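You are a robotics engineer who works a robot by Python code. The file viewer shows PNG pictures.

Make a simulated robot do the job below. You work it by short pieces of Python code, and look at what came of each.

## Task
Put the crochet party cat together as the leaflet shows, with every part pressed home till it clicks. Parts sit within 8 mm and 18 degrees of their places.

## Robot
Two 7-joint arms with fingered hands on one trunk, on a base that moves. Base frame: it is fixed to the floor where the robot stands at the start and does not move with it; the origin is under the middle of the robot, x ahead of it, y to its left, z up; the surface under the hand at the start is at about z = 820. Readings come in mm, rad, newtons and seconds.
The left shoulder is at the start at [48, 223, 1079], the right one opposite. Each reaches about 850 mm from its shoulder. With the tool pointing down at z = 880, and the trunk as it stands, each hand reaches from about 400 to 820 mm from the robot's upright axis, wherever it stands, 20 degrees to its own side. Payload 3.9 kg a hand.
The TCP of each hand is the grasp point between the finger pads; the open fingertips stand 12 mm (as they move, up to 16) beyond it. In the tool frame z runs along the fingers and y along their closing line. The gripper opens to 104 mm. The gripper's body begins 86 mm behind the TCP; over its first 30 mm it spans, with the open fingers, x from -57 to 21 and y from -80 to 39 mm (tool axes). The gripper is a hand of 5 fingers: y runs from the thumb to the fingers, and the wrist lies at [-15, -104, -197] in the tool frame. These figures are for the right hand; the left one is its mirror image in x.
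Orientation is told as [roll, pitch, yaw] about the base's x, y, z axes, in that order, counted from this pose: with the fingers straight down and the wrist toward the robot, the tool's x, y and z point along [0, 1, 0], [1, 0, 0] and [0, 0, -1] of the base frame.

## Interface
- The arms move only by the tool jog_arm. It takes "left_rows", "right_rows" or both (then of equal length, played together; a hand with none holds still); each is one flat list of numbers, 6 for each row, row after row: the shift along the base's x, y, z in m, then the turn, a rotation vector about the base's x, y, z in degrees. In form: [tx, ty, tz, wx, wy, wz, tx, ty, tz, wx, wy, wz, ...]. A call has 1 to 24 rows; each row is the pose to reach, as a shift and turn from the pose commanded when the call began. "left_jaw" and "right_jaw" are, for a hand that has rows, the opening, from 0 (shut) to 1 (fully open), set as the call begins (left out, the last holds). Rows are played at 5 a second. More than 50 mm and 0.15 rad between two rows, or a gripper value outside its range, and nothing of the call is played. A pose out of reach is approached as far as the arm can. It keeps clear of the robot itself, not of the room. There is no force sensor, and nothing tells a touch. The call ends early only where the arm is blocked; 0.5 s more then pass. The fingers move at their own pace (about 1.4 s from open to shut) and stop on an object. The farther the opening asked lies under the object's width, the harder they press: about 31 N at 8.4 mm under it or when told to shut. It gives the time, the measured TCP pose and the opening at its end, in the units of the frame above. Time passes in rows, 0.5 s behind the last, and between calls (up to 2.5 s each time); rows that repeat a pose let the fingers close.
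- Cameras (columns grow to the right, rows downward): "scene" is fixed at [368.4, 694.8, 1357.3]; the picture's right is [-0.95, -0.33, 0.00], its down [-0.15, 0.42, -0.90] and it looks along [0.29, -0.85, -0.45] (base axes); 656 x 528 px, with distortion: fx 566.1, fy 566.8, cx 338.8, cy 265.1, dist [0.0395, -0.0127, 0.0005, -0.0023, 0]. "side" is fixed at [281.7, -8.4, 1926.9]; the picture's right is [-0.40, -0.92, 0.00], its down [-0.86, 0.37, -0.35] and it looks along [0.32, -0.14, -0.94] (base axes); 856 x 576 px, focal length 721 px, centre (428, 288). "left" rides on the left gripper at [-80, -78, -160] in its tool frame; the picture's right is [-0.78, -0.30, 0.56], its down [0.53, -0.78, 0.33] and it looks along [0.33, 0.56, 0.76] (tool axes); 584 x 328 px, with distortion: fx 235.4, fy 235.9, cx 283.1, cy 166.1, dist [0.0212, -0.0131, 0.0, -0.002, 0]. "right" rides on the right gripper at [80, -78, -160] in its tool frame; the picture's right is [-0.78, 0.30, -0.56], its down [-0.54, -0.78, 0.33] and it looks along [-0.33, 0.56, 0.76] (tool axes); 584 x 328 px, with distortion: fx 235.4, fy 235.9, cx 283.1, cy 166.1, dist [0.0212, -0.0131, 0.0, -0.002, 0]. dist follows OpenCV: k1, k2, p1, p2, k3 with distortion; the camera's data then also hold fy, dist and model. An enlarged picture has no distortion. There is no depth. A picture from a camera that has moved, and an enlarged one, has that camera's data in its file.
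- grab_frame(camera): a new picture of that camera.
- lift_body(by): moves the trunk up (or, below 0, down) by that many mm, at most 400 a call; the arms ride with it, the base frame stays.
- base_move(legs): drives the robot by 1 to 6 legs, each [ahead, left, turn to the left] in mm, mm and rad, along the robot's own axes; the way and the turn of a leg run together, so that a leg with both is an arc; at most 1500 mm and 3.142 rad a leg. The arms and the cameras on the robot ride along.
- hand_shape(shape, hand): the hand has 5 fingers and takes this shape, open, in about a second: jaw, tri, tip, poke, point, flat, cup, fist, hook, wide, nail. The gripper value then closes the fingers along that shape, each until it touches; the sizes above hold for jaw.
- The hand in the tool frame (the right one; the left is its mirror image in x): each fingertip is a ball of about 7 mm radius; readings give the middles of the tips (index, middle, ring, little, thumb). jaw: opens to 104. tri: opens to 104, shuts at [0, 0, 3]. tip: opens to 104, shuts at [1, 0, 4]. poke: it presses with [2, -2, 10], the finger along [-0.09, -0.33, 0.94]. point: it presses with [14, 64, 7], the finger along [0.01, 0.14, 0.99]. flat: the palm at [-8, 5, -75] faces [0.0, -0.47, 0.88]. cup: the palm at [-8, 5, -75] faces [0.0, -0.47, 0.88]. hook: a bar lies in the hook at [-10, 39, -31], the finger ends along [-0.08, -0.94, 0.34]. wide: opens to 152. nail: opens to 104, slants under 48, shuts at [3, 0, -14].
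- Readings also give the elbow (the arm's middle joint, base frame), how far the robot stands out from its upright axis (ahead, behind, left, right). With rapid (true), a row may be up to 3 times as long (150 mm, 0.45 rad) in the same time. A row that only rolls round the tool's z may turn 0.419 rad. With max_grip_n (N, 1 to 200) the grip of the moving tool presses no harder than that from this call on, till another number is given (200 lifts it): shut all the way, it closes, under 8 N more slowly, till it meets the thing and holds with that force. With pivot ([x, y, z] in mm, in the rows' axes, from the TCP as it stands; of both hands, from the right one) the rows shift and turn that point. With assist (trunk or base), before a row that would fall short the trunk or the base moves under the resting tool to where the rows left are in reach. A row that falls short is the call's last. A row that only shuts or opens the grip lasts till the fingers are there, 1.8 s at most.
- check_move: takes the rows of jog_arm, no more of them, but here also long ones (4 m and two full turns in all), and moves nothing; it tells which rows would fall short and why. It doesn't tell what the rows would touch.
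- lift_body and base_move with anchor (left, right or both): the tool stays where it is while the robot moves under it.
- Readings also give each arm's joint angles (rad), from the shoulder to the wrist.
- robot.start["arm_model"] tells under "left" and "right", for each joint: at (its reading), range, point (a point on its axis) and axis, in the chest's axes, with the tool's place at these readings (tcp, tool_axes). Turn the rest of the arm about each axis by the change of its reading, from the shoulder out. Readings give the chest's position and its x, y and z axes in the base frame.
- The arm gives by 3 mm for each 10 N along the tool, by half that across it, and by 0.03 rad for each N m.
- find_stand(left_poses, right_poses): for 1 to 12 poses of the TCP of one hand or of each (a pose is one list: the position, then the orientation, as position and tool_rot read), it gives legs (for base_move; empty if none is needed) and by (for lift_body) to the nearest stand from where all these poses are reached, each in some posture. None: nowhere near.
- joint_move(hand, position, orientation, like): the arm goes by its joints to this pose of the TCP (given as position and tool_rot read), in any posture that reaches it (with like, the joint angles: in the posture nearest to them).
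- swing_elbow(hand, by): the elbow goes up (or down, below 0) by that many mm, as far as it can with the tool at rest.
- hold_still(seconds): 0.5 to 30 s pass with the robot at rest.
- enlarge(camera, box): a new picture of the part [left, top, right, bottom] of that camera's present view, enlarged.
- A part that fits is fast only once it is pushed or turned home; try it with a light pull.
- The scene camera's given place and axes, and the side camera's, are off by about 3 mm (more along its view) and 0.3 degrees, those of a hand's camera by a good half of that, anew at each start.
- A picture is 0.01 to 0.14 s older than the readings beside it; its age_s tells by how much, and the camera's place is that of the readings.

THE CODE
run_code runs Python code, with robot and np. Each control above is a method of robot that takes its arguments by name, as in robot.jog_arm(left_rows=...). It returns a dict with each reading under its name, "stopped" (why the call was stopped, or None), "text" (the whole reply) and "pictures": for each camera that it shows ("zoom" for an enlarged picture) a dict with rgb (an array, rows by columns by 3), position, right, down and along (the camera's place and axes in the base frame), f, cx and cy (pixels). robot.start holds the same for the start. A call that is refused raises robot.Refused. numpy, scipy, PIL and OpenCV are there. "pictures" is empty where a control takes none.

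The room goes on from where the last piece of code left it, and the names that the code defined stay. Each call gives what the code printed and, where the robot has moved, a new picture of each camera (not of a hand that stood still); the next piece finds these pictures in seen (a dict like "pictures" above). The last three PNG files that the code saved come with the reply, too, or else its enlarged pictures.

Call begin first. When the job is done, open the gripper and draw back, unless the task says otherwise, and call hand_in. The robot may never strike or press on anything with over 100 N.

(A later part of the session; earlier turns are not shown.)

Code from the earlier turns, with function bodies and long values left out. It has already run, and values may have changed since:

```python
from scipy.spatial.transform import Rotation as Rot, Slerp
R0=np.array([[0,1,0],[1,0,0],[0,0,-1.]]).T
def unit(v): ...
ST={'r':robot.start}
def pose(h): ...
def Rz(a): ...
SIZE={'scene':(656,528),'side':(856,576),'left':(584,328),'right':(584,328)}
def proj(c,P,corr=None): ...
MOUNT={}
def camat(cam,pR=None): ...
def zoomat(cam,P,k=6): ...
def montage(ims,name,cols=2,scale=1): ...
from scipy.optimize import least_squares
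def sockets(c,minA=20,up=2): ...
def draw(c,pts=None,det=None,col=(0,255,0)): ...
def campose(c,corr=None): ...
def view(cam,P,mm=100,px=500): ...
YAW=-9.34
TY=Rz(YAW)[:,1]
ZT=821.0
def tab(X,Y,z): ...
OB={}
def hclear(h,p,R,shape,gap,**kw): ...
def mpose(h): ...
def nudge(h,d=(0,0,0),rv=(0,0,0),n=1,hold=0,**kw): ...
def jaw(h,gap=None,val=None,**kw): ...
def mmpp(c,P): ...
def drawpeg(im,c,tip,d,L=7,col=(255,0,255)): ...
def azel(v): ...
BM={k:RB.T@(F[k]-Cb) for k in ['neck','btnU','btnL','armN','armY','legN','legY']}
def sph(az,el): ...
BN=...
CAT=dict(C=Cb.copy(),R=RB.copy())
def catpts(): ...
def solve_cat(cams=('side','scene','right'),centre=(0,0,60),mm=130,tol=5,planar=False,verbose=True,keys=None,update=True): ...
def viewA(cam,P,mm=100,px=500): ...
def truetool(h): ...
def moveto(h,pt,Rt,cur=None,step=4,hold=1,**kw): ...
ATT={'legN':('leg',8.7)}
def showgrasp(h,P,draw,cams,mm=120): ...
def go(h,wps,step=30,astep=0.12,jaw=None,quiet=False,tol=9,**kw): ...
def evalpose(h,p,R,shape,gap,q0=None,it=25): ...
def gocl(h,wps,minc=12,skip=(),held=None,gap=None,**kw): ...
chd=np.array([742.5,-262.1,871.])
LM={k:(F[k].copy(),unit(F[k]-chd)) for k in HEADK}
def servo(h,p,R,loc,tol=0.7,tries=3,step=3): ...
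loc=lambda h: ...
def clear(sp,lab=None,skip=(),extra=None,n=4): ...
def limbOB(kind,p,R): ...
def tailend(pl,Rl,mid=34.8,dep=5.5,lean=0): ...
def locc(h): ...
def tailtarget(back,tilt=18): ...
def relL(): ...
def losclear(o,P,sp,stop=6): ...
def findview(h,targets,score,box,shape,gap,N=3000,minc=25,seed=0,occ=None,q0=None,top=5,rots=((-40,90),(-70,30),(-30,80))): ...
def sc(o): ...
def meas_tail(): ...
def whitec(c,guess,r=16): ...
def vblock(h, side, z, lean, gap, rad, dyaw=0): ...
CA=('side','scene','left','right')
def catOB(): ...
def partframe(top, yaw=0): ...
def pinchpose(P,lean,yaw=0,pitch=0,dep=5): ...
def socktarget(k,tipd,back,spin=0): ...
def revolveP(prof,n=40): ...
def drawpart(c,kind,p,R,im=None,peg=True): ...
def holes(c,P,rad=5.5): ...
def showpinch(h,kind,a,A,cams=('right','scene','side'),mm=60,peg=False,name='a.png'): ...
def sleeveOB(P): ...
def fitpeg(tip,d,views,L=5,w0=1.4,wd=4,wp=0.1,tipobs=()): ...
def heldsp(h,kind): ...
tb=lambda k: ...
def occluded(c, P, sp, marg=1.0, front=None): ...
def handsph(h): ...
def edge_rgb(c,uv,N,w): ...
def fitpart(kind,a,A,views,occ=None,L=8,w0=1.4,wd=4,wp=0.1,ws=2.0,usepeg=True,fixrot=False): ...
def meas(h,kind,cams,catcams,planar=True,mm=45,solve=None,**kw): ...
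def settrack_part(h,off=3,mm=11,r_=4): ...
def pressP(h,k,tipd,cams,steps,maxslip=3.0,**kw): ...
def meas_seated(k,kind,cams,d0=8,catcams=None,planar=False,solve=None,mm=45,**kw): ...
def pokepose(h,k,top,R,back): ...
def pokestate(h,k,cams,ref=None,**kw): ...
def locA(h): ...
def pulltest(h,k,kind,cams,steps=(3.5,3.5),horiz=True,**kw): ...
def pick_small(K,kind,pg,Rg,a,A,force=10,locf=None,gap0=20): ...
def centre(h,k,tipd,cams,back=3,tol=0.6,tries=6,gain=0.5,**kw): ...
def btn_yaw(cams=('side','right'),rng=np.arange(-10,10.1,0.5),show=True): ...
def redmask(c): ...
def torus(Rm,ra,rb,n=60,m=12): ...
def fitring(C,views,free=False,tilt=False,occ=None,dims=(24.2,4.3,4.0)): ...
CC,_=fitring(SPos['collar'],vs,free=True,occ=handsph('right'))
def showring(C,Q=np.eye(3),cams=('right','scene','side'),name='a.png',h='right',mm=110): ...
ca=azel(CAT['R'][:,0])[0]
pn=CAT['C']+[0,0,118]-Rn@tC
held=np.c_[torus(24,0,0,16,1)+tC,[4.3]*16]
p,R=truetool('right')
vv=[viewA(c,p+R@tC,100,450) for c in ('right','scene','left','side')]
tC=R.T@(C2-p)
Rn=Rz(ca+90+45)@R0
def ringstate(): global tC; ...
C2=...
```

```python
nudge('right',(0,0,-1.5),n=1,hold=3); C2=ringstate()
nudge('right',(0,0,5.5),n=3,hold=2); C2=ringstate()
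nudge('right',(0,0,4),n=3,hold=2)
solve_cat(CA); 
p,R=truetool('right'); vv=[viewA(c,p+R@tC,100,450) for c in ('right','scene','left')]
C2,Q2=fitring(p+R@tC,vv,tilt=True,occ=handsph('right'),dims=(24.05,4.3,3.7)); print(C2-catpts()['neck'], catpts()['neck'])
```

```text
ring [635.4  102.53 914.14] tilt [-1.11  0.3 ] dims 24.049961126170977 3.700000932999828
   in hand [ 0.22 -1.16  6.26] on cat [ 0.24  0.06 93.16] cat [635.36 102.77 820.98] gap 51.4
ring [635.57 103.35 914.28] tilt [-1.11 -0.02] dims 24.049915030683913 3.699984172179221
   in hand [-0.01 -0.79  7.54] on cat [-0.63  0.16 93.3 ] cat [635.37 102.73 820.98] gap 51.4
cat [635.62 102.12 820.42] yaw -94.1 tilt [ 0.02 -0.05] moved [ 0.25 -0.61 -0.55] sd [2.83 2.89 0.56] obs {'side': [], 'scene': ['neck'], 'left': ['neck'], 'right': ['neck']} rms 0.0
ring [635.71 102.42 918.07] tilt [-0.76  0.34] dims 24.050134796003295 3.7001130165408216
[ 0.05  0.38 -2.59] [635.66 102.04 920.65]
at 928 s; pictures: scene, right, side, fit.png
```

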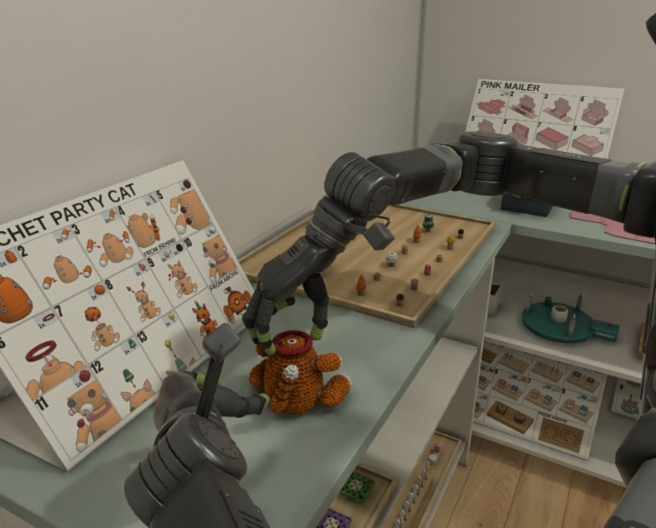

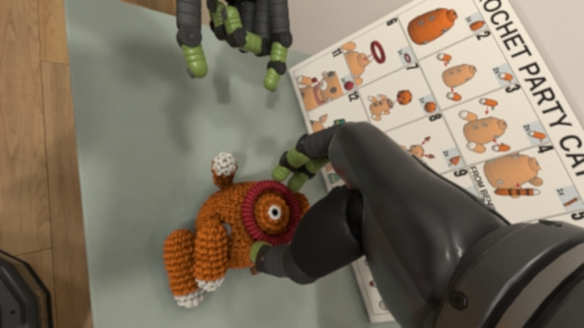

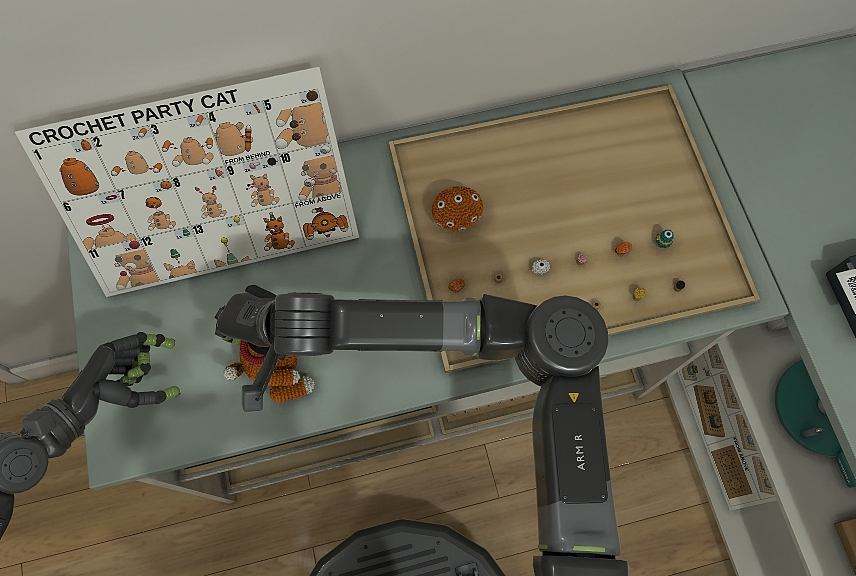

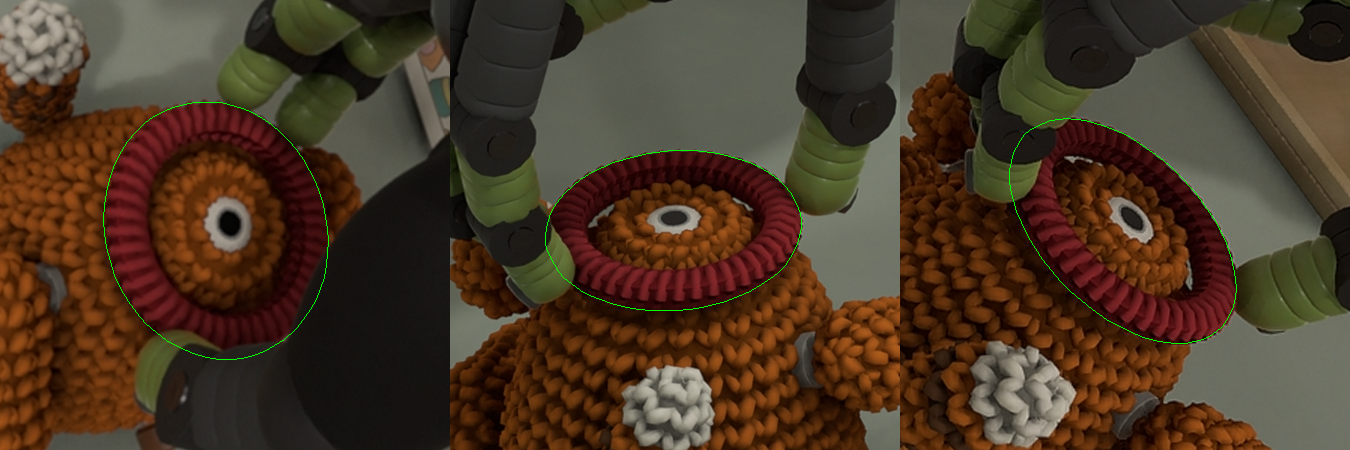

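```python
nudge('right',(0,0,-4.3),n=3,hold=2)
jaw('right',gap=62); nudge('right',(0,0,16),n=4,hold=1)
jaw('right',gap=35,max_grip_n=30)
solve_cat(CA,planar=True,verbose=False)
pp=CAT['C']+[0,0,93.2+3.7+7+3.8]
moveto('right',pp+[0,0,1.5],Rn,step=2,hold=2); z0=truetool('right')[0][2]
for i in range(4):
    nudge('right',(0,0,-2.5),n=2,hold=2); print('cmd',-2.5*(i+1),'real',truetool('right')[0][2]-z0,ST['r']['right_fingertips'][0],ST['r']['right_fingertips'][4])
showring(CAT['C']+[0,0,93.2],cams=('right','scene','left'))
nudge('right',(0,0,13),n=6,hold=1); jaw('right',gap=63)
servo('right',CAT['C']+[0,0,93.2]-Rn@np.array([0,-0.6,7.3]),Rn,locA,step=3,tol=0.8)
jaw('right',gap=44,max_grip_n=5)
nudge('right',(0,0,4),n=3,hold=2)
solve_cat(CA,update=False); 
p,R=truetool('right'); vv=[viewA(c,p+R@tC,100,450) for c in ('right','scene','left')]
C2,Q2=fitring(p+R@tC,vv,tilt=True,occ=handsph('right'),dims=(24.05,4.3,3.7)); print(C2-catpts()['neck'], catpts()['neck'])
```

```text
right gap 65.3 [[9.8, 38.1, 4.4], [-8.6, 38.3, 3.9], [-25.1, -5.7, -58.3], [-36.3, -7.9, -64.4], [0.8, -39.3, 2.7]]
right gap 34.3 [[8.7, 24.3, 3.4], [-7.5, 24.3, 4.5], [-25.6, -6.6, -55.0], [-35.5, -8.8, -62.3], [-0.4, -24.9, 3.7]]
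cmd -2.5 real 0.940049698126586 [7.8, 24.6, 2.8] [-0.2, -26.4, 2.3]
cmd -5.0 real -0.3949335942165817 [9.4, 23.5, 4.2] [-0.2, -26.4, 2.3]
cmd -7.5 real -0.46572232650555634 [8.4, 23.4, 3.9] [-0.2, -25.6, 2.7]
cmd -10.0 real -0.8815090826219603 [8.2, 23.6, 4.3] [0.1, -26.3, 2.6]
tips z [926.03 926.7  926.99]
right gap 62.2 [[9.3, 39.1, 3.9], [-8.0, 38.7, 3.7], [-25.6, -6.6, -55.0], [-35.5, -8.8, -62.3], [-0.4, -39.9, 2.9]]
servo right err(tool) [0.26 0.33 0.46]
right gap 50.3 [[9.0, 32.6, 4.4], [-9.3, 31.8, 3.8], [-24.7, -6.7, -59.4], [-36.2, -6.9, -66.5], [-0.2, -34.1, 2.2]]
cat [635.33 103.13 821.1 ] yaw -94.1 tilt [-0.01  0.01] moved [-0.07  0.13  0.1 ] sd [2.83 2.89 0.56] obs {'side': [], 'scene': ['neck'], 'left': ['neck'], 'right': ['neck']} rms 0.0
ring [634.52 103.09 919.5 ] tilt [-0.31  0.38] dims 24.049774813467515 3.6999641087896653
[-0.88  0.1  -1.72] [635.4  102.99 921.23]
at 946 s; pictures: scene, side, a.png, fit.png
```

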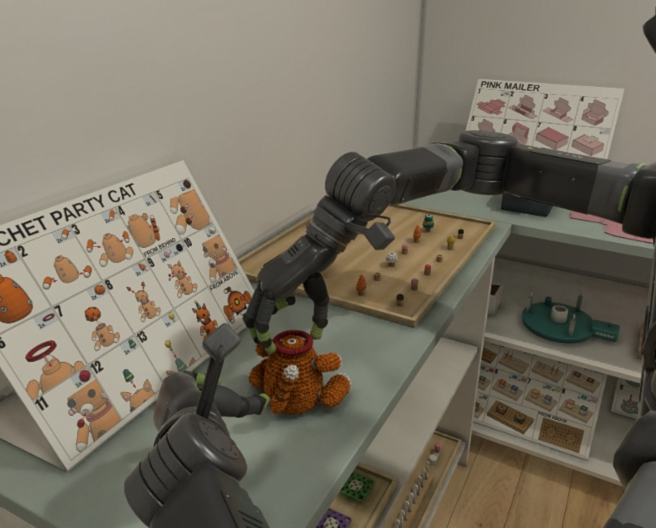

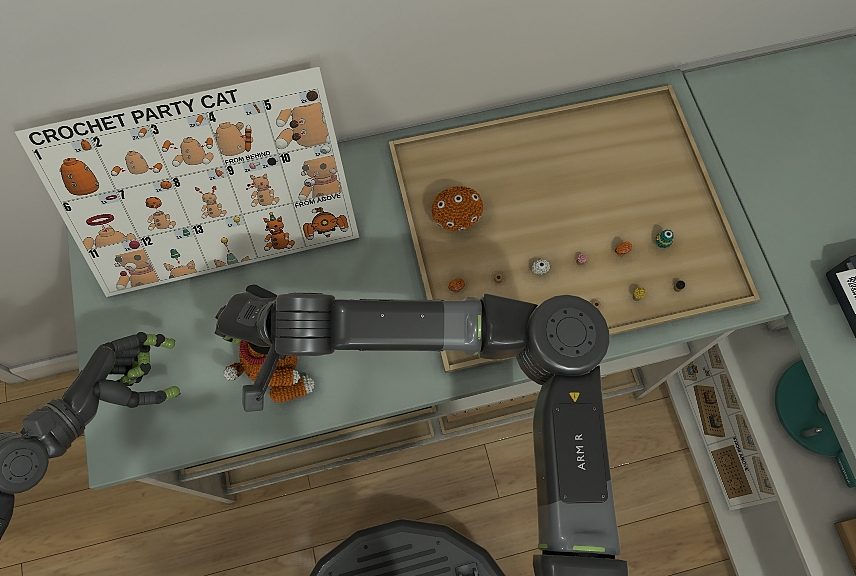

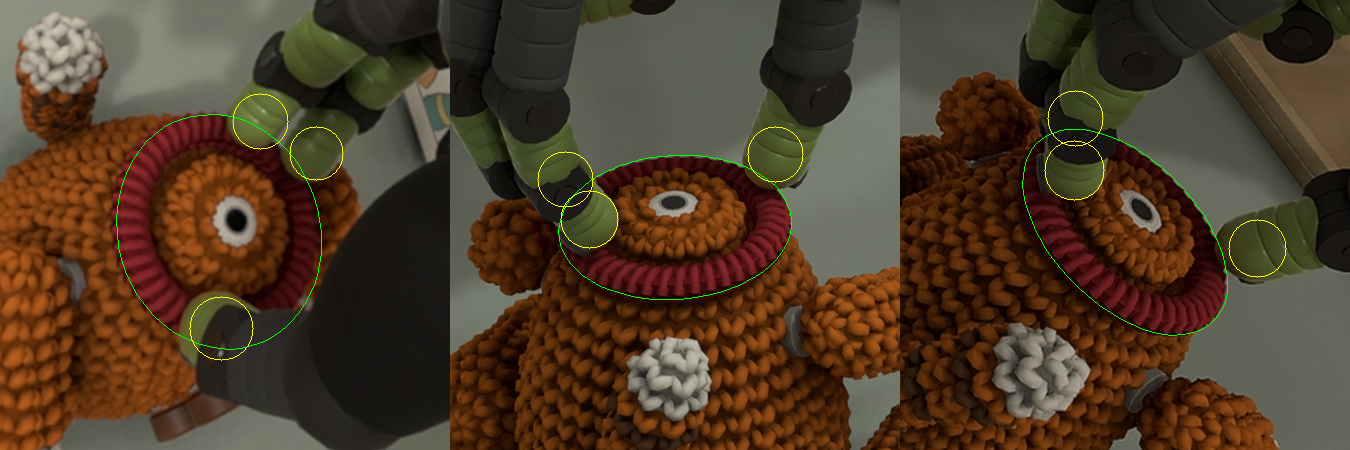

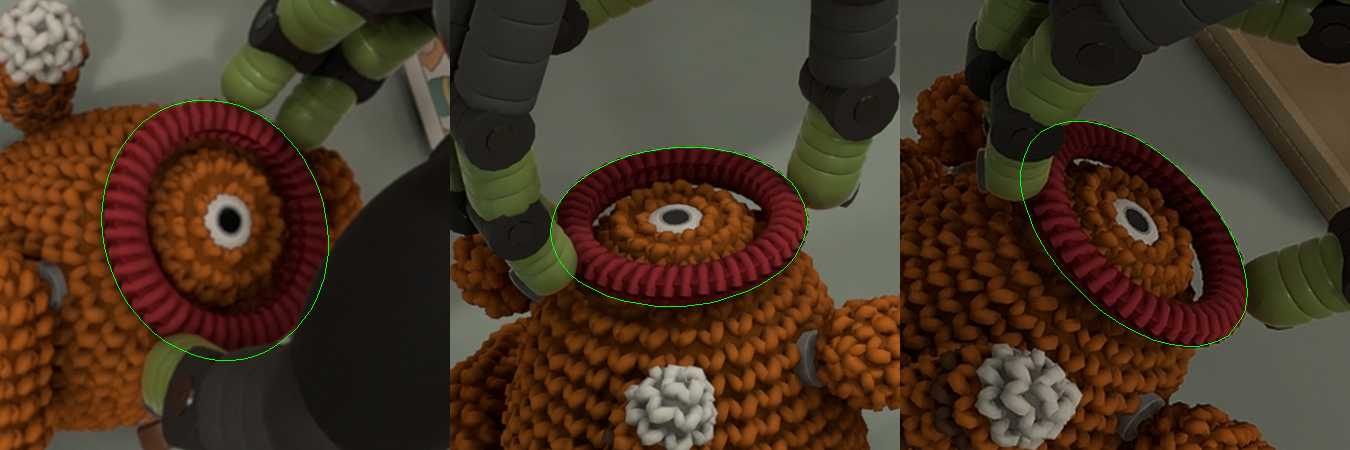

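```python
nudge('right',np.r_[(CAT['C']-C2)[:2]*0.6,-(C2[2]-914.0)],n=4,hold=2)
jaw('right',gap=64); nudge('right',(0,0,40),n=6,hold=1)
p,R=pose('right'); go('right',[(tab(600,60,1010),Rz(YAW+20)@R0)],step=20)
solve_cat(CA,planar=True)
vv=[viewA(c,CAT['C']+[0,0,93],100,450) for c in ('right','scene','left','side')]
C2,Q2=fitring(CAT['C']+[0,0,93.2],vv,tilt=True,occ=handsph('right'),dims=(24.05,4.3,3.7)); print(CAT['R'].T@(C2-CAT['C']))
ATT['collar']=('sph',np.c_[torus(24,0,0,20,1)+[0,0,93.2],[4.3]*20].tolist()); btn_yaw(); catOB()
print({k:(v[0].round(1),azel(v[1])) for k,v in LM.items()}); print(chd)
montage([view(c,chd-[0,0,10],120,500) for c in ('side','scene','left')],'a.png',3)
```

```text
right gap 63.5 [[9.0, 37.9, 3.8], [-9.5, 38.7, 3.2], [-24.9, -7.0, -57.8], [-36.1, -9.4, -63.6], [-0.4, -39.9, 3.5]]
right at [ 602.8  -37.5 1010. ] err [-1.02 -0.67  0.  ] [ 0.4  -0.27 -0.34] gap 63.5 q [ 1.87  0.64 -1.41  1.93  1.28 -1.4   0.97]
cat [635.29 103.08 821.01] yaw -94.1 tilt [-0.  0.] moved [-0.11  0.09  0.01] sd [0.07 0.08 0.07] obs {'side': ['neck'], 'scene': ['neck'], 'left': ['neck'], 'right': ['neck']} rms 0.01
ring [634.4  103.2  914.33] tilt [-1.01  0.03] dims 24.048288224625647 3.6993025805824207
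[-0.06 -0.9  93.32]
yaw corr 0.5 1.767809528264535 [-93.6   0. ]
{'hat': (array([ 742.5, -262.1,  907.1]), array([141.1,  90. ])), 'earY': (array([ 747.6, -234. ,  899.5]), array([79.7, 45. ])), 'earN': (array([ 737.4, -290.2,  899.6]), array([-100.4,   45. ])), 'eyeY': (array([ 716.8, -237. ,  880.8]), array([135.8,  15.3])), 'eyeN': (array([ 709.6, -276.4,  880.8]), array([-156.5,   15.2])), 'muz': (array([ 709. , -255.9,  861.7]), array([169.6, -15.2])), 'chkY': (array([ 729.7, -224.7,  862.7]), array([108.9, -11.8])), 'chkN': (array([ 717.3, -292.6,  862.8]), array([-129.6,  -11.7])), 'muzTop': (array([ 604.5, -348.8,  856.4]), array([ 0., 90.])), 'hatTop': (array([ 566.9, -555.7,  869.2]), array([ 0., 90.]))}
[ 742.5 -262.1  871. ]
at 953 s; pictures: scene, right, side, fit.png, b.png, a.png
```

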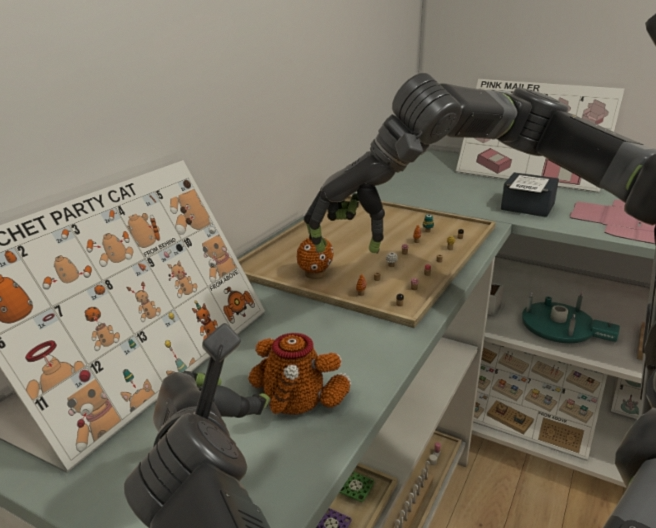

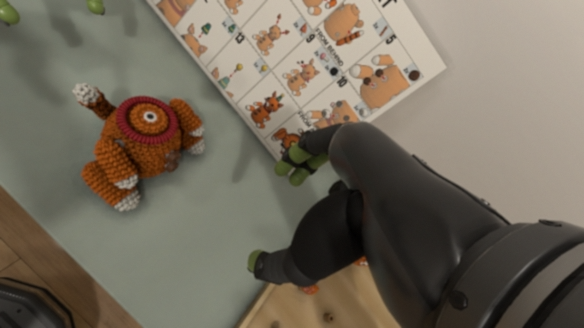

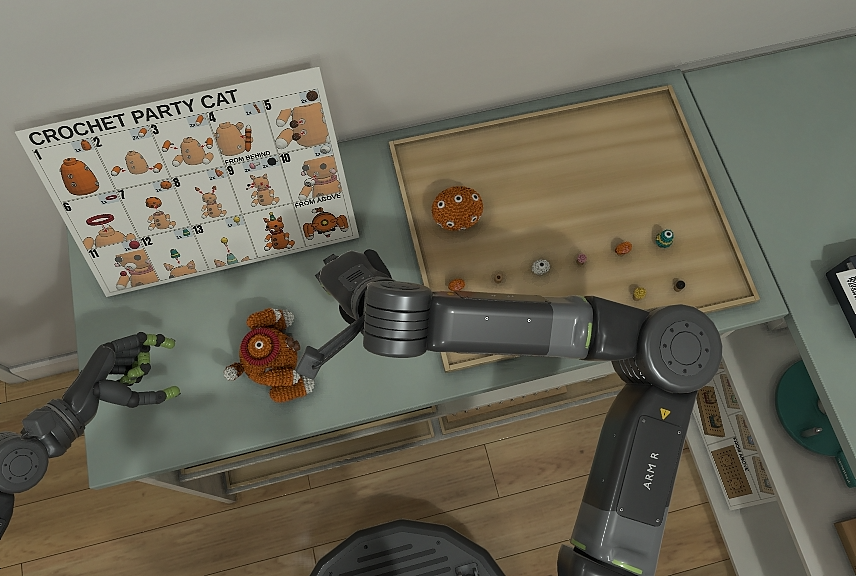

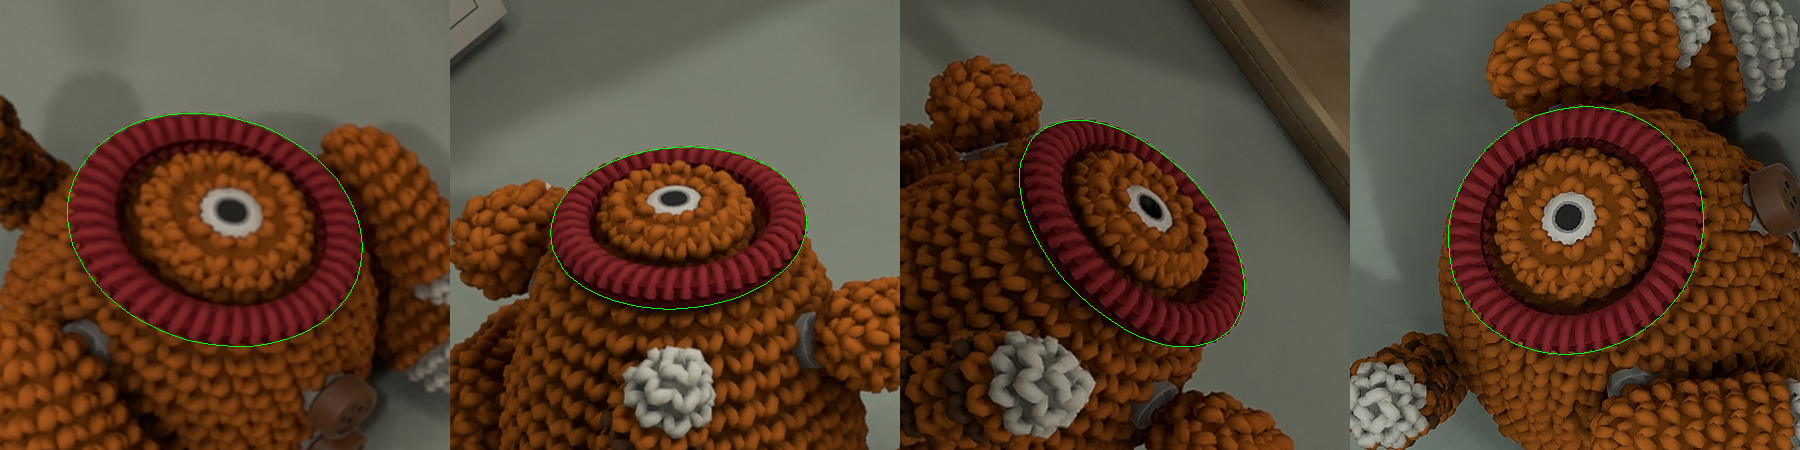

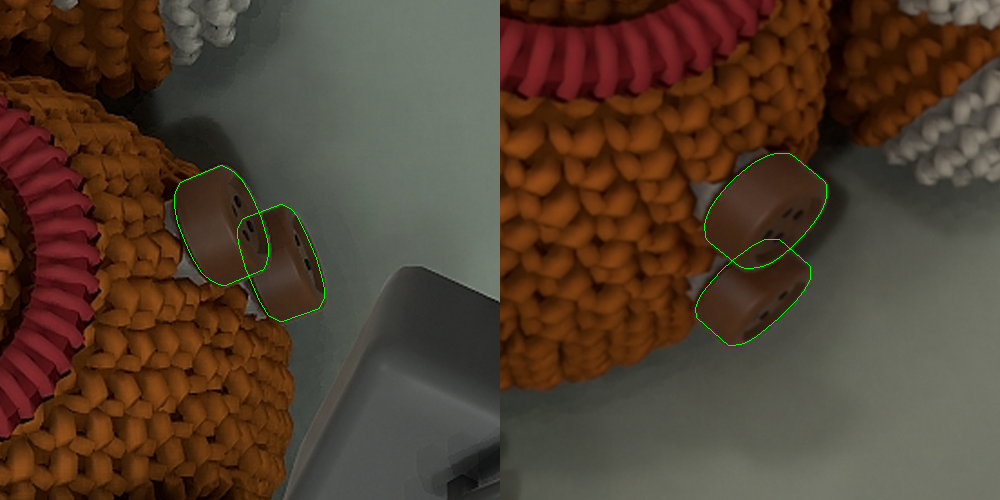

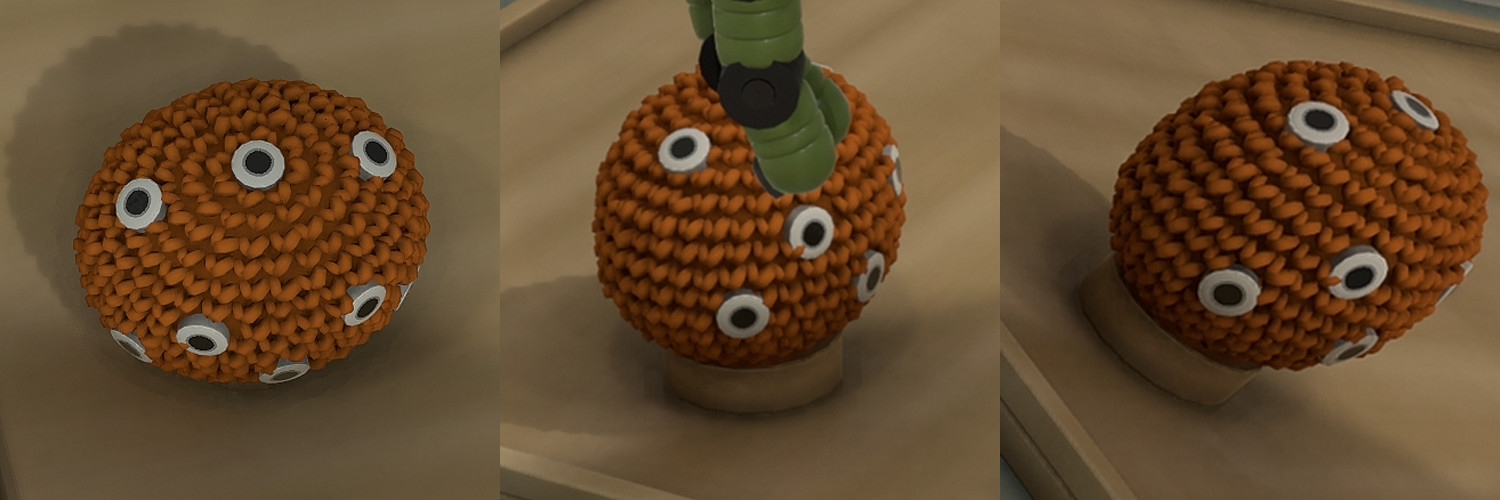

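```python
RH0=Rz(169.6)
HM={k:RH0.T@(LM[k][0]-chd) for k in ('hat','earY','earN','eyeY','eyeN','muz','chkY','chkN')}; print(HM)
sgn={'Y':-1,'N':1}
HN={'hat':np.array([0,0,1.]),'muz':sph(0,-8.4)}
for s_ in 'YN':
    HN['ear'+s_]=sph(90*sgn[s_],59); HN['eye'+s_]=sph(25*sgn[s_],7); HN['chk'+s_]=sph(50*sgn[s_],-8.5)
HEAD=dict(C=chd.copy(),R=RH0.copy())
def detviews(cams,P,mm):
    Vs=[]
    for cam in cams:
        cc=camat(cam); o,Rc=campose(cc); z=((P-o)@Rc)[2]; W_,H_=SIZE[cam]
        if z<40: continue
        uv=proj(cc,P)
        if not(-40<uv[0]<W_+40 and -40<uv[1]<H_+40): continue
        c=zoomat(cam,P,np.clip(H_/(mm*cc['f']/z),1.3,6)); c['det']=sockets(c); Vs.append(c)
    return Vs
def solve_objs(objs,cams,P,mm=130,tol=5,verbose=True):
    # objs: list of (pose dict, model, normals, prior sd position, prior sd rotation in mrad (3))
    Vs=detviews(cams,P,mm); hs=[c['name'] for c in Vs if c['name'] in MOUNT]; no=len(objs); cur=[(o[0]['C'],o[0]['R']) for o in objs]
    for rnd in range(3):
        obs=[]
        for c in Vs:
            o,Rc=campose(c)
            for j,ob in enumerate(objs):
                C,R=cur[j]
                for k,v in ob[1].items():
                    Pk=C+R@v
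                    if (R@ob[2][k])@unit(o-Pk)<0.2 or not c['det']: continue
                    uv=proj(c,Pk); m=mmpp(c,Pk); d=min(c['det'],key=lambda d:np.linalg.norm(d[0]-uv))
                    if np.linalg.norm(d[0]-uv)*m<(tol,1.5,0.8)[rnd] and 2.3<d[1]*m<4.6: obs.append((c,j,k,d[0],m))
        def setx(x):
            for c in Vs:
                if c['name'] in hs: i=6*no+6*hs.index(c['name']); c['adj']=x[i:i+6]*np.array([1,1,1,1e-3,1e-3,1e-3])
            return [(ob[0]['C']+x[6*j:6*j+3],Rot.from_rotvec(x[6*j+3:6*j+6]*1e-3).as_matrix()@ob[0]['R']) for j,ob in enumerate(objs)]
        def res(x):
            cu=setx(x); r=[]
            for c,j,k,uv,m in obs: r+=list((proj(c,cu[j][0]+cu[j][1]@objs[j][1][k])-uv)*m/0.1)
            return np.array(r)
        def full(x):
            r=res(x); r=np.sign(r)*np.sqrt(8*(np.sqrt(1+r*r/4)-1)); cu=setx(x); pr=[]
            for j,ob in enumerate(objs):
                if ob[3]=='table': C,R=cu[j]; pr+=[x[6*j]/8,x[6*j+1]/8,(C[2]-ZT)/0.1,R[0,2]/3e-4,R[1,2]/3e-4,x[6*j+5]/ob[4]]
                else: pr+=list(x[6*j:6*j+3]/ob[3])+list(x[6*j+3:6*j+6]/ob[4])
            return np.r_[r,pr,(x[6*no:].reshape(-1,6)/np.array([.7,.7,.7,1.5,1.5,1.5])).ravel()]
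        s=least_squares(full,np.zeros(6*no+6*len(hs))); cur=setx(s.x)
    r=res(s.x)*0.1
    if verbose:
        for j in range(no): print('obj',j,cur[j][0],'yaw',azel(cur[j][1][:,0])[0],'tilt',np.degrees(cur[j][1][:2,2]),'moved',s.x[6*j:6*j+3],{c['name']:[k for c_,j_,k,_,_ in obs if c_ is c and j_==j] for c in Vs})
        print('rms',np.sqrt((r**2).mean()).round(2) if len(r) else None)
    for ob,(C,R) in zip(objs,cur): ob[0].update(C=C,R=R)
    ST['adj']={c['name']:(np.array(c['position']),c['adj']) for c in Vs if c['name'] in hs}; ST['cv']=Vs; ST['obs']=obs
solve_objs([(HEAD,HM,HN,5,50)],CA,chd,110)
print(OB['head'].shape, OB['head'][:3])
Rg=Rz(169.6-180)@R0; pg=chd+np.array([0,0,4.5])
print(hclear('right',pg,Rg,'tri',92,n=3),evalpose('right',pg,Rg,'tri',70)[:3])
Rp=Rz(azel(CAT['R'][:,0])[0]-180)@R0; pp=CAT['C']+[0,0,140]
print(hclear('right',pp,Rp,'tri',92,n=3),evalpose('right',pp,Rp,'tri',70)[:3],evalpose('right',pp+[0,0,50],Rp,'tri',70)[:3])
```

```text
{'hat': array([ 0.02, -0.01, 36.06]), 'earY': array([  0.03, -28.56,  28.51]), 'earN': array([-0.01, 28.57, 28.55]), 'eyeY': array([ 29.84, -20.01,   9.85]), 'eyeN': array([29.79, 20.02,  9.78]), 'muz': array([34.08, -0.  , -9.25]), 'chkY': array([ 19.34, -34.47,  -8.27]), 'chkN': array([19.29, 34.55, -8.22])}
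obj 0 [ 742.55 -262.15  870.9 ] yaw 169.6 tilt [-0.16  0.01] moved [ 0.05 -0.05 -0.1 ] {'side': ['hat', 'earY', 'earN', 'eyeY', 'eyeN', 'muz'], 'scene': ['earY', 'eyeY', 'muz', 'chkY'], 'left': ['hat', 'earY', 'eyeY', 'chkY'], 'right': []}
rms 0.05
(3, 4) [[ 742.5  -262.1   871.     39.  ]
 [ 741.2  -269.99  871.     36.  ]
 [ 743.8  -254.21  871.     36.  ]]
[(5.0, 'head', 'curl'), (37.0, 'tray', 'mtip'), (43.5, 'table', 'mtip')] (array([ 1.51,  0.72, -1.34,  1.3 ,  1.04, -1.11,  0.65]), np.float64(0.0006175147293973219), np.float64(0.8940562841672557))
[(31.3, 'body', 'itip'), (129.0, 'table', 'mtip'), (194.0, 'leaflet', 'curl')] (array([ 1.62,  0.2 , -1.24,  1.28,  1.79, -1.32, -0.62]), np.float64(0.000789323711389255), np.float64(0.6060388437475864)) (array([ 1.71,  0.18, -1.21,  1.22,  1.84, -1.39, -0.6 ]), np.float64(0.0009381293671624266), np.float64(0.5836163886093986))
at 953 s; pictures: 2987_zoom.png, 2988_zoom.png, 2989_zoom.png
```

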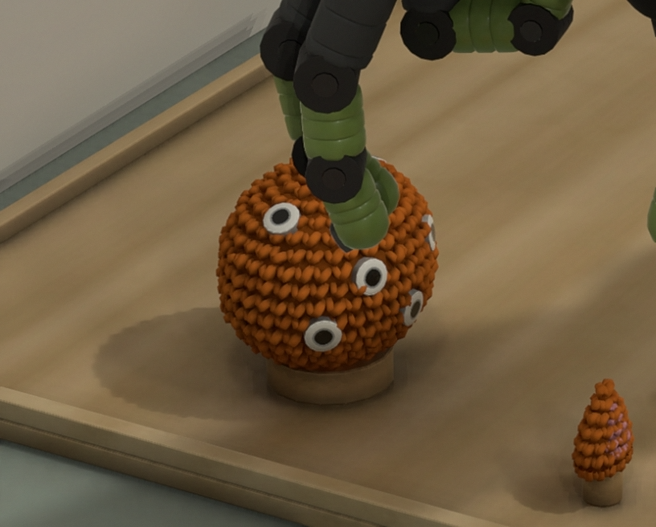

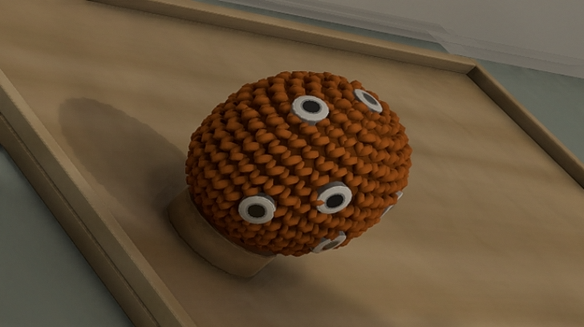

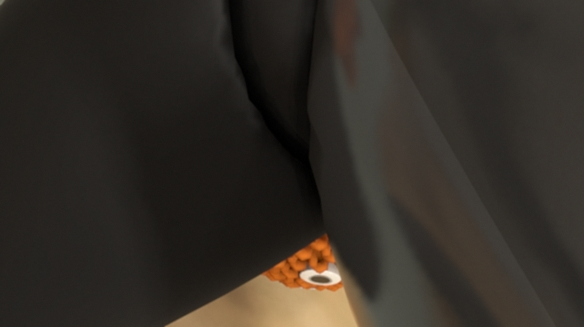

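```python
jaw('right',gap=92)
pg=HEAD['C']+np.array([0,0,4.5])
gocl('right',[(pg+[0,0,120],Rg),(pg+[0,0,45],Rg)],step=20,astep=0.1,minc=8)
servo('right',pg+[0,0,15],Rg,loc,step=5,tol=1.0)
servo('right',pg,Rg,loc,step=3,tol=0.8)
def drawhead(c,im=None):
    im=draw(c if im is None else {**c,'rgb':im},{k:HEAD['C']+HEAD['R']@v for k,v in HM.items() if (HEAD['R']@HN[k])@unit(campose(c)[0]-HEAD['C'])>0.1}); return im
showgrasp('right',HEAD['C'],drawhead,('right','scene','left'),mm=140)
```

```text
right gap 91.8 [[8.7, 53.1, 4.4], [-9.0, 52.8, 3.6], [-25.0, -7.3, -54.5], [-36.6, -8.2, -61.7], [0.8, -54.1, 3.4]]
clear [(23.8, 'head', 'ttip', 17), (75.5, 'earA', 'ttip', 17), (81.9, 'tray', 'mtip', 17)]
right at [ 741.4 -262.7  920.3] err [1.15 0.55 0.1 ] [-0.37 -0.11 -0.03] gap 91.8 q [ 1.71  0.74 -1.5   1.32  1.18 -1.12  0.67]
servo right err(tool) [-0.06 -0.73 -0.  ]
servo right err(tool) [-0.37  0.26  0.71]
at 964 s; pictures: scene, right, side, a.png
```

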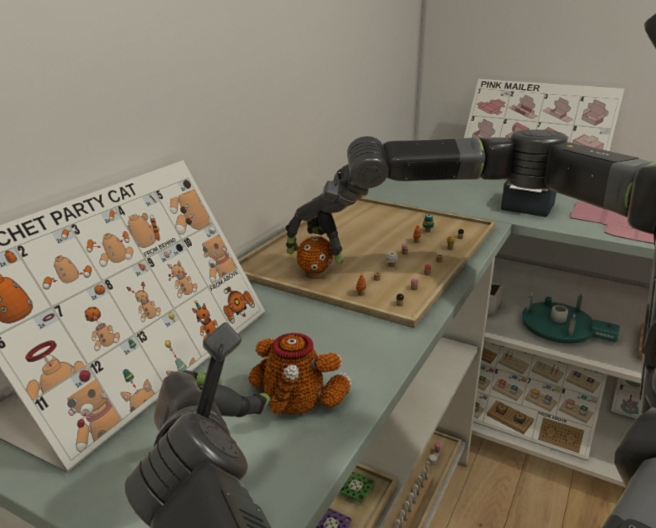

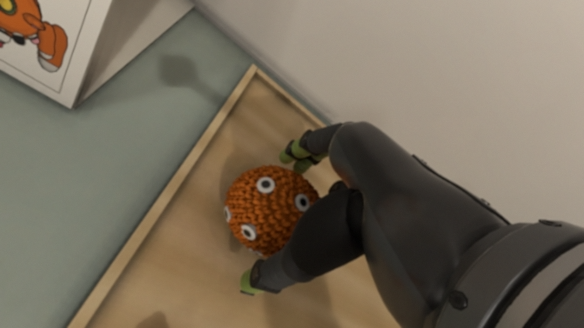

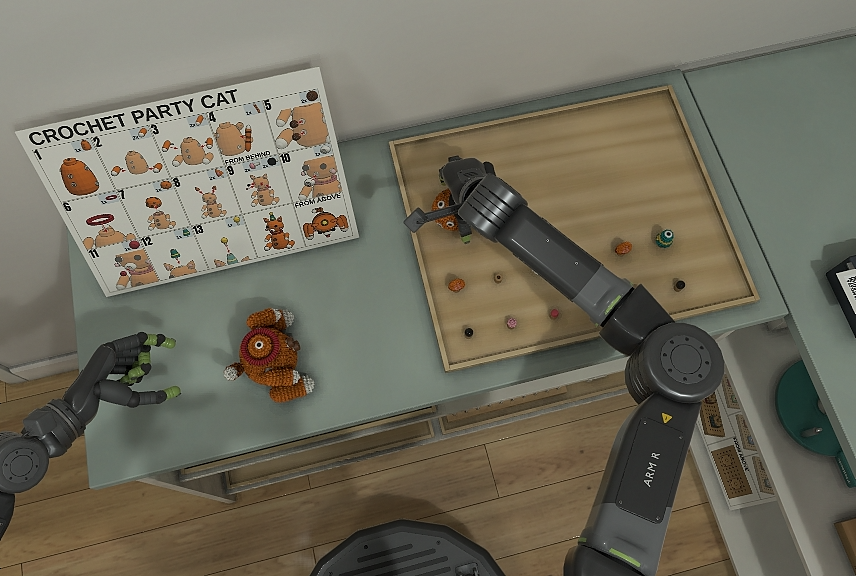

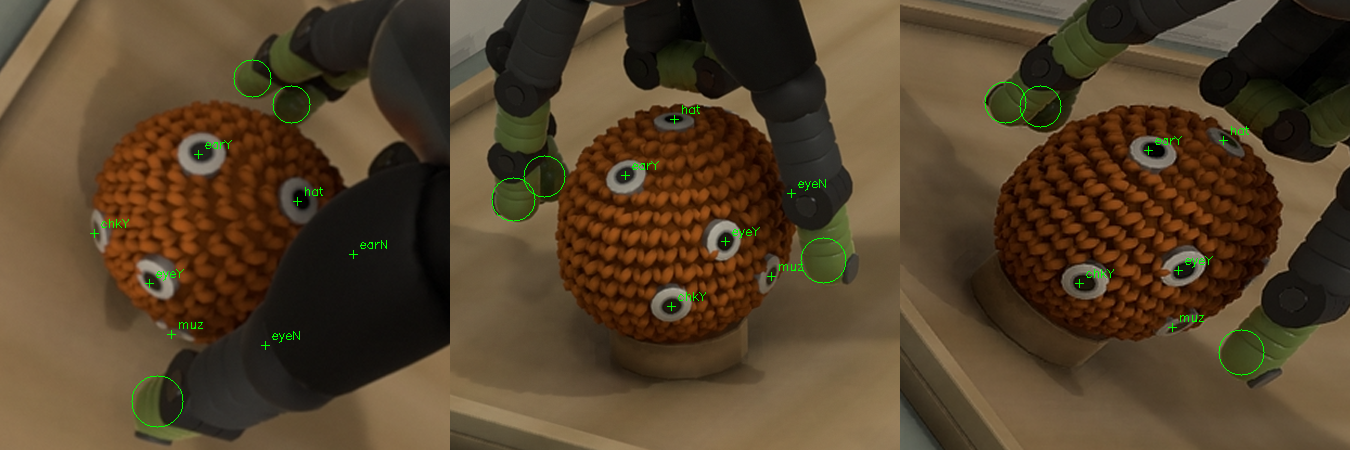

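```python
nudge('right',(0,0,-0.8),hold=1)
jaw('right',gap=74); jaw('right',gap=56,max_grip_n=5); jaw('right',gap=50,max_grip_n=13)
for k in HM: LM.pop(k,None)
def headhold(cams=CA,verbose=True,withcat=False,**kw):
    objs=[(HEAD,HM,HN,3,60)]+([(CAT,{'neck':BM['neck']},BN,'table',1)] if withcat else [])
    solve_objs(objs,cams,HEAD['C']-[0,0,15 if withcat else 0],kw.get('mm',120),verbose=verbose)
    p,R=truetool('right'); HH[:]=[R.T@(HEAD['C']-p),R.T@HEAD['R']]
    print('head in hand',HH[0],np.degrees(Rot.from_matrix(HH[1]@HH0.T).as_rotvec()),'gap',ST['r']['right_finger_gap'])
def headpred():
    p,R=mpose('right'); HEAD.update(C=p+R@HH[0],R=R@HH[1])
HH=[None,None]; HH0=Rg.T@RH0
headhold()
nudge('right',(0,0,12),n=6); nudge('right',(0,0,33),n=5,hold=2)
OB['head']=np.array([[chd[0],chd[1],828,20.]])
headpred(); headhold()
vv=[viewA(c,HEAD['C']-[0,0,35],70,450) for c in ('scene','left')]
montage([drawpeg(np.ascontiguousarray(c['rgb']).copy(),c,HEAD['C']+HEAD['R']@[0,0,-42],-HEAD['R'][:,2]) for c in vv],'a.png',2)
```

```text
right gap 73.9 [[8.9, 42.9, 4.1], [-8.8, 43.4, 4.5], [-25.1, -7.8, -56.6], [-36.2, -8.6, -63.2], [0.3, -42.6, 4.3]]
right gap 64.4 [[8.1, 38.8, 3.4], [-9.1, 39.4, 4.1], [-26.1, -6.8, -58.1], [-36.5, -8.1, -63.7], [-0.9, -40.1, 3.7]]
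right gap 62.0 [[8.6, 37.7, 4.0], [-9.1, 39.4, 4.1], [-24.8, -5.9, -63.4], [-36.4, -7.5, -68.2], [-0.9, -40.1, 3.7]]
obj 0 [ 741.73 -262.12  871.11] yaw 169.5 tilt [-0.29  0.16] moved [-0.83  0.03  0.21] {'side': ['earY', 'eyeY'], 'scene': ['earY', 'eyeY', 'chkY'], 'left': ['earY', 'eyeY', 'chkY'], 'right': ['earY', 'eyeY']}
rms 0.04
head in hand [-0.58 -0.65  4.92] [-0.24  0.33  0.37] gap 62.0
obj 0 [ 741.23 -262.99  915.94] yaw 168.9 tilt [-0.72 -0.27] moved [-1.19 -0.43 -0.02] {'side': ['earY', 'eyeY'], 'scene': ['earY', 'eyeY', 'chkY'], 'left': ['earY', 'eyeY', 'chkY'], 'right': ['earY', 'eyeY']}
rms 0.04
head in hand [-0.78 -1.04  4.51] [-0.43  0.82  1.03] gap 61.7
at 971 s; pictures: scene, right, side, a.png
```

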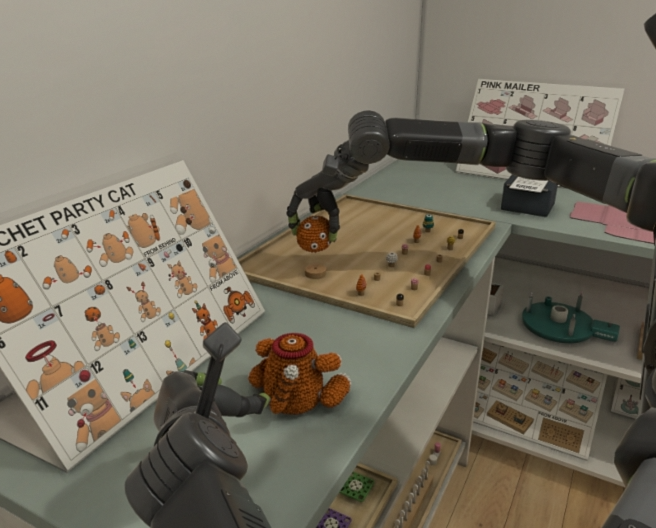

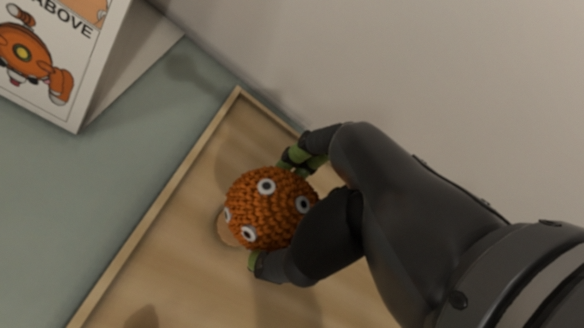

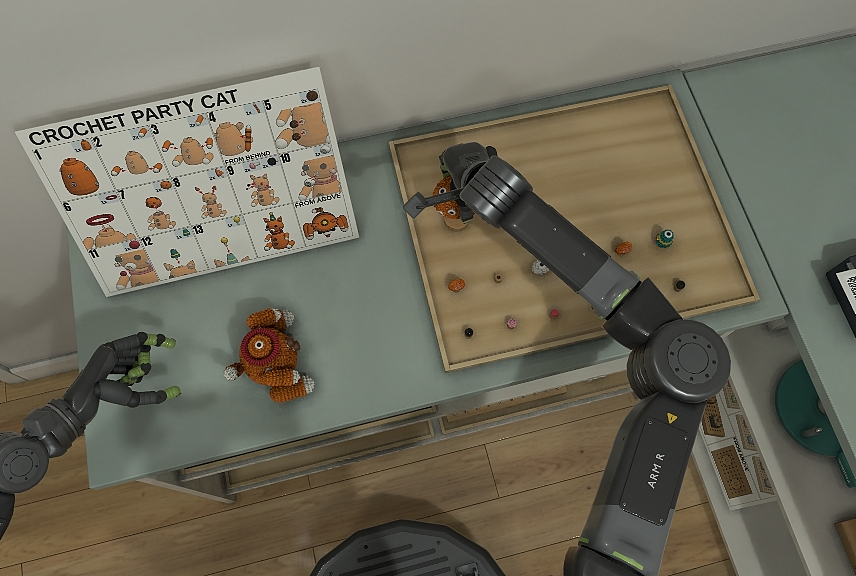

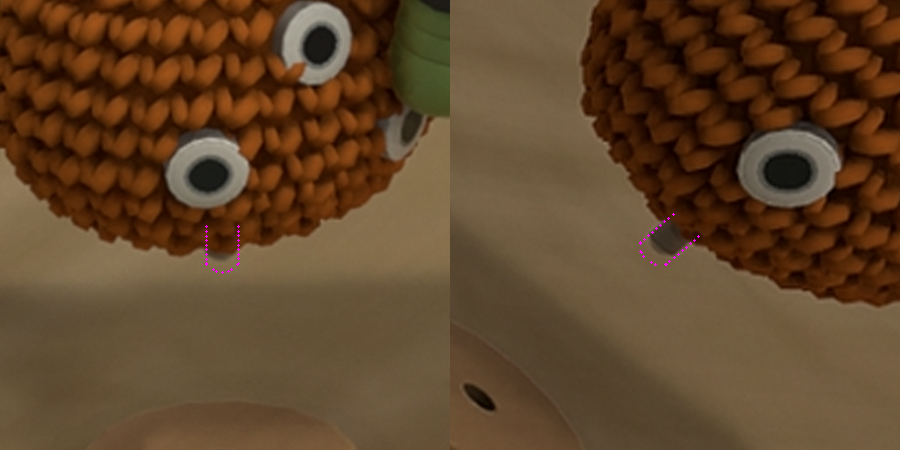

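```python
HT=39.8
def headtool(back):
    R=CAT['R']@HH[1].T; C=catpts()['neck']+CAT['R'][:,2]*(back+HT); return C-R@HH[0],R
held=np.array([list(HH[0])+[41.]])
ph_,Rh_=headtool(45); p,R=pose('right')
gocl('right',[(p+[0,0,50],R),(tab(690,20,1010),Rz(YAW+45)@R0),(ph_,Rh_)],held=held,step=18,astep=0.08,skip=('head',))
ph_,Rh_=headtool(22); moveto('right',ph_,Rh_,step=5,hold=2)
def headstate(verbose=False):
    headpred(); headhold(withcat=True,verbose=verbose,mm=140)
    tip=HEAD['C']-HEAD['R'][:,2]*HT; e=tip-catpts()['neck']; print('   tip-neck',e,'rel rot',np.degrees(Rot.from_matrix(CAT['R'].T@HEAD['R']).as_rotvec()),'cat',CAT['C']); return e
e=headstate(True)
def showneck(cams=('scene','left'),name='a.png'):
    ims=[]
    for c in [viewA(c,catpts()['neck']+[0,0,8],70,450) for c in cams]:
        im=drawpeg(np.ascontiguousarray(c['rgb']).copy(),c,HEAD['C']-HEAD['R'][:,2]*HT,-HEAD['R'][:,2]); ims.append(draw({**c,'rgb':im},{'n':catpts()['neck']}))
    montage(ims,name,len(ims))
showneck()
```

```text
clear [(44.5, 'body', 'held', 22), (64.3, 'tray', 'held', 0), (70.8, 'table', 'held', 0)]
right at [ 632.9  104.8 1009.4] err [ 1.6  -0.61  1.12] [ 0.13 -0.24 -0.01] gap 62.9 q [ 1.74  0.19 -1.24  1.24  1.86 -1.38 -0.61]
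obj 0 [635.26 104.53 982.64] yaw -93.0 tilt [-0.47 -0.2 ] moved [-0.2   0.82  0.23] {'side': ['hat', 'eyeY'], 'scene': ['earY'], 'left': ['earY'], 'right': ['hat', 'earY', 'eyeY']}
obj 1 [635.48 102.97 821.  ] yaw -93.6 tilt [ 0. -0.] moved [ 0.19 -0.11 -0.01] {'side': [], 'scene': ['neck'], 'left': [], 'right': []}
rms 0.03
head in hand [ 0.13 -1.09  4.91] [-0.68  0.51  0.37] gap 62.9
   tip-neck [ 0.11  1.69 21.61] rel rot [0.46 0.22 0.57] cat [635.48 102.97 821.  ]
at 980 s; pictures: scene, right, side, a.png
```

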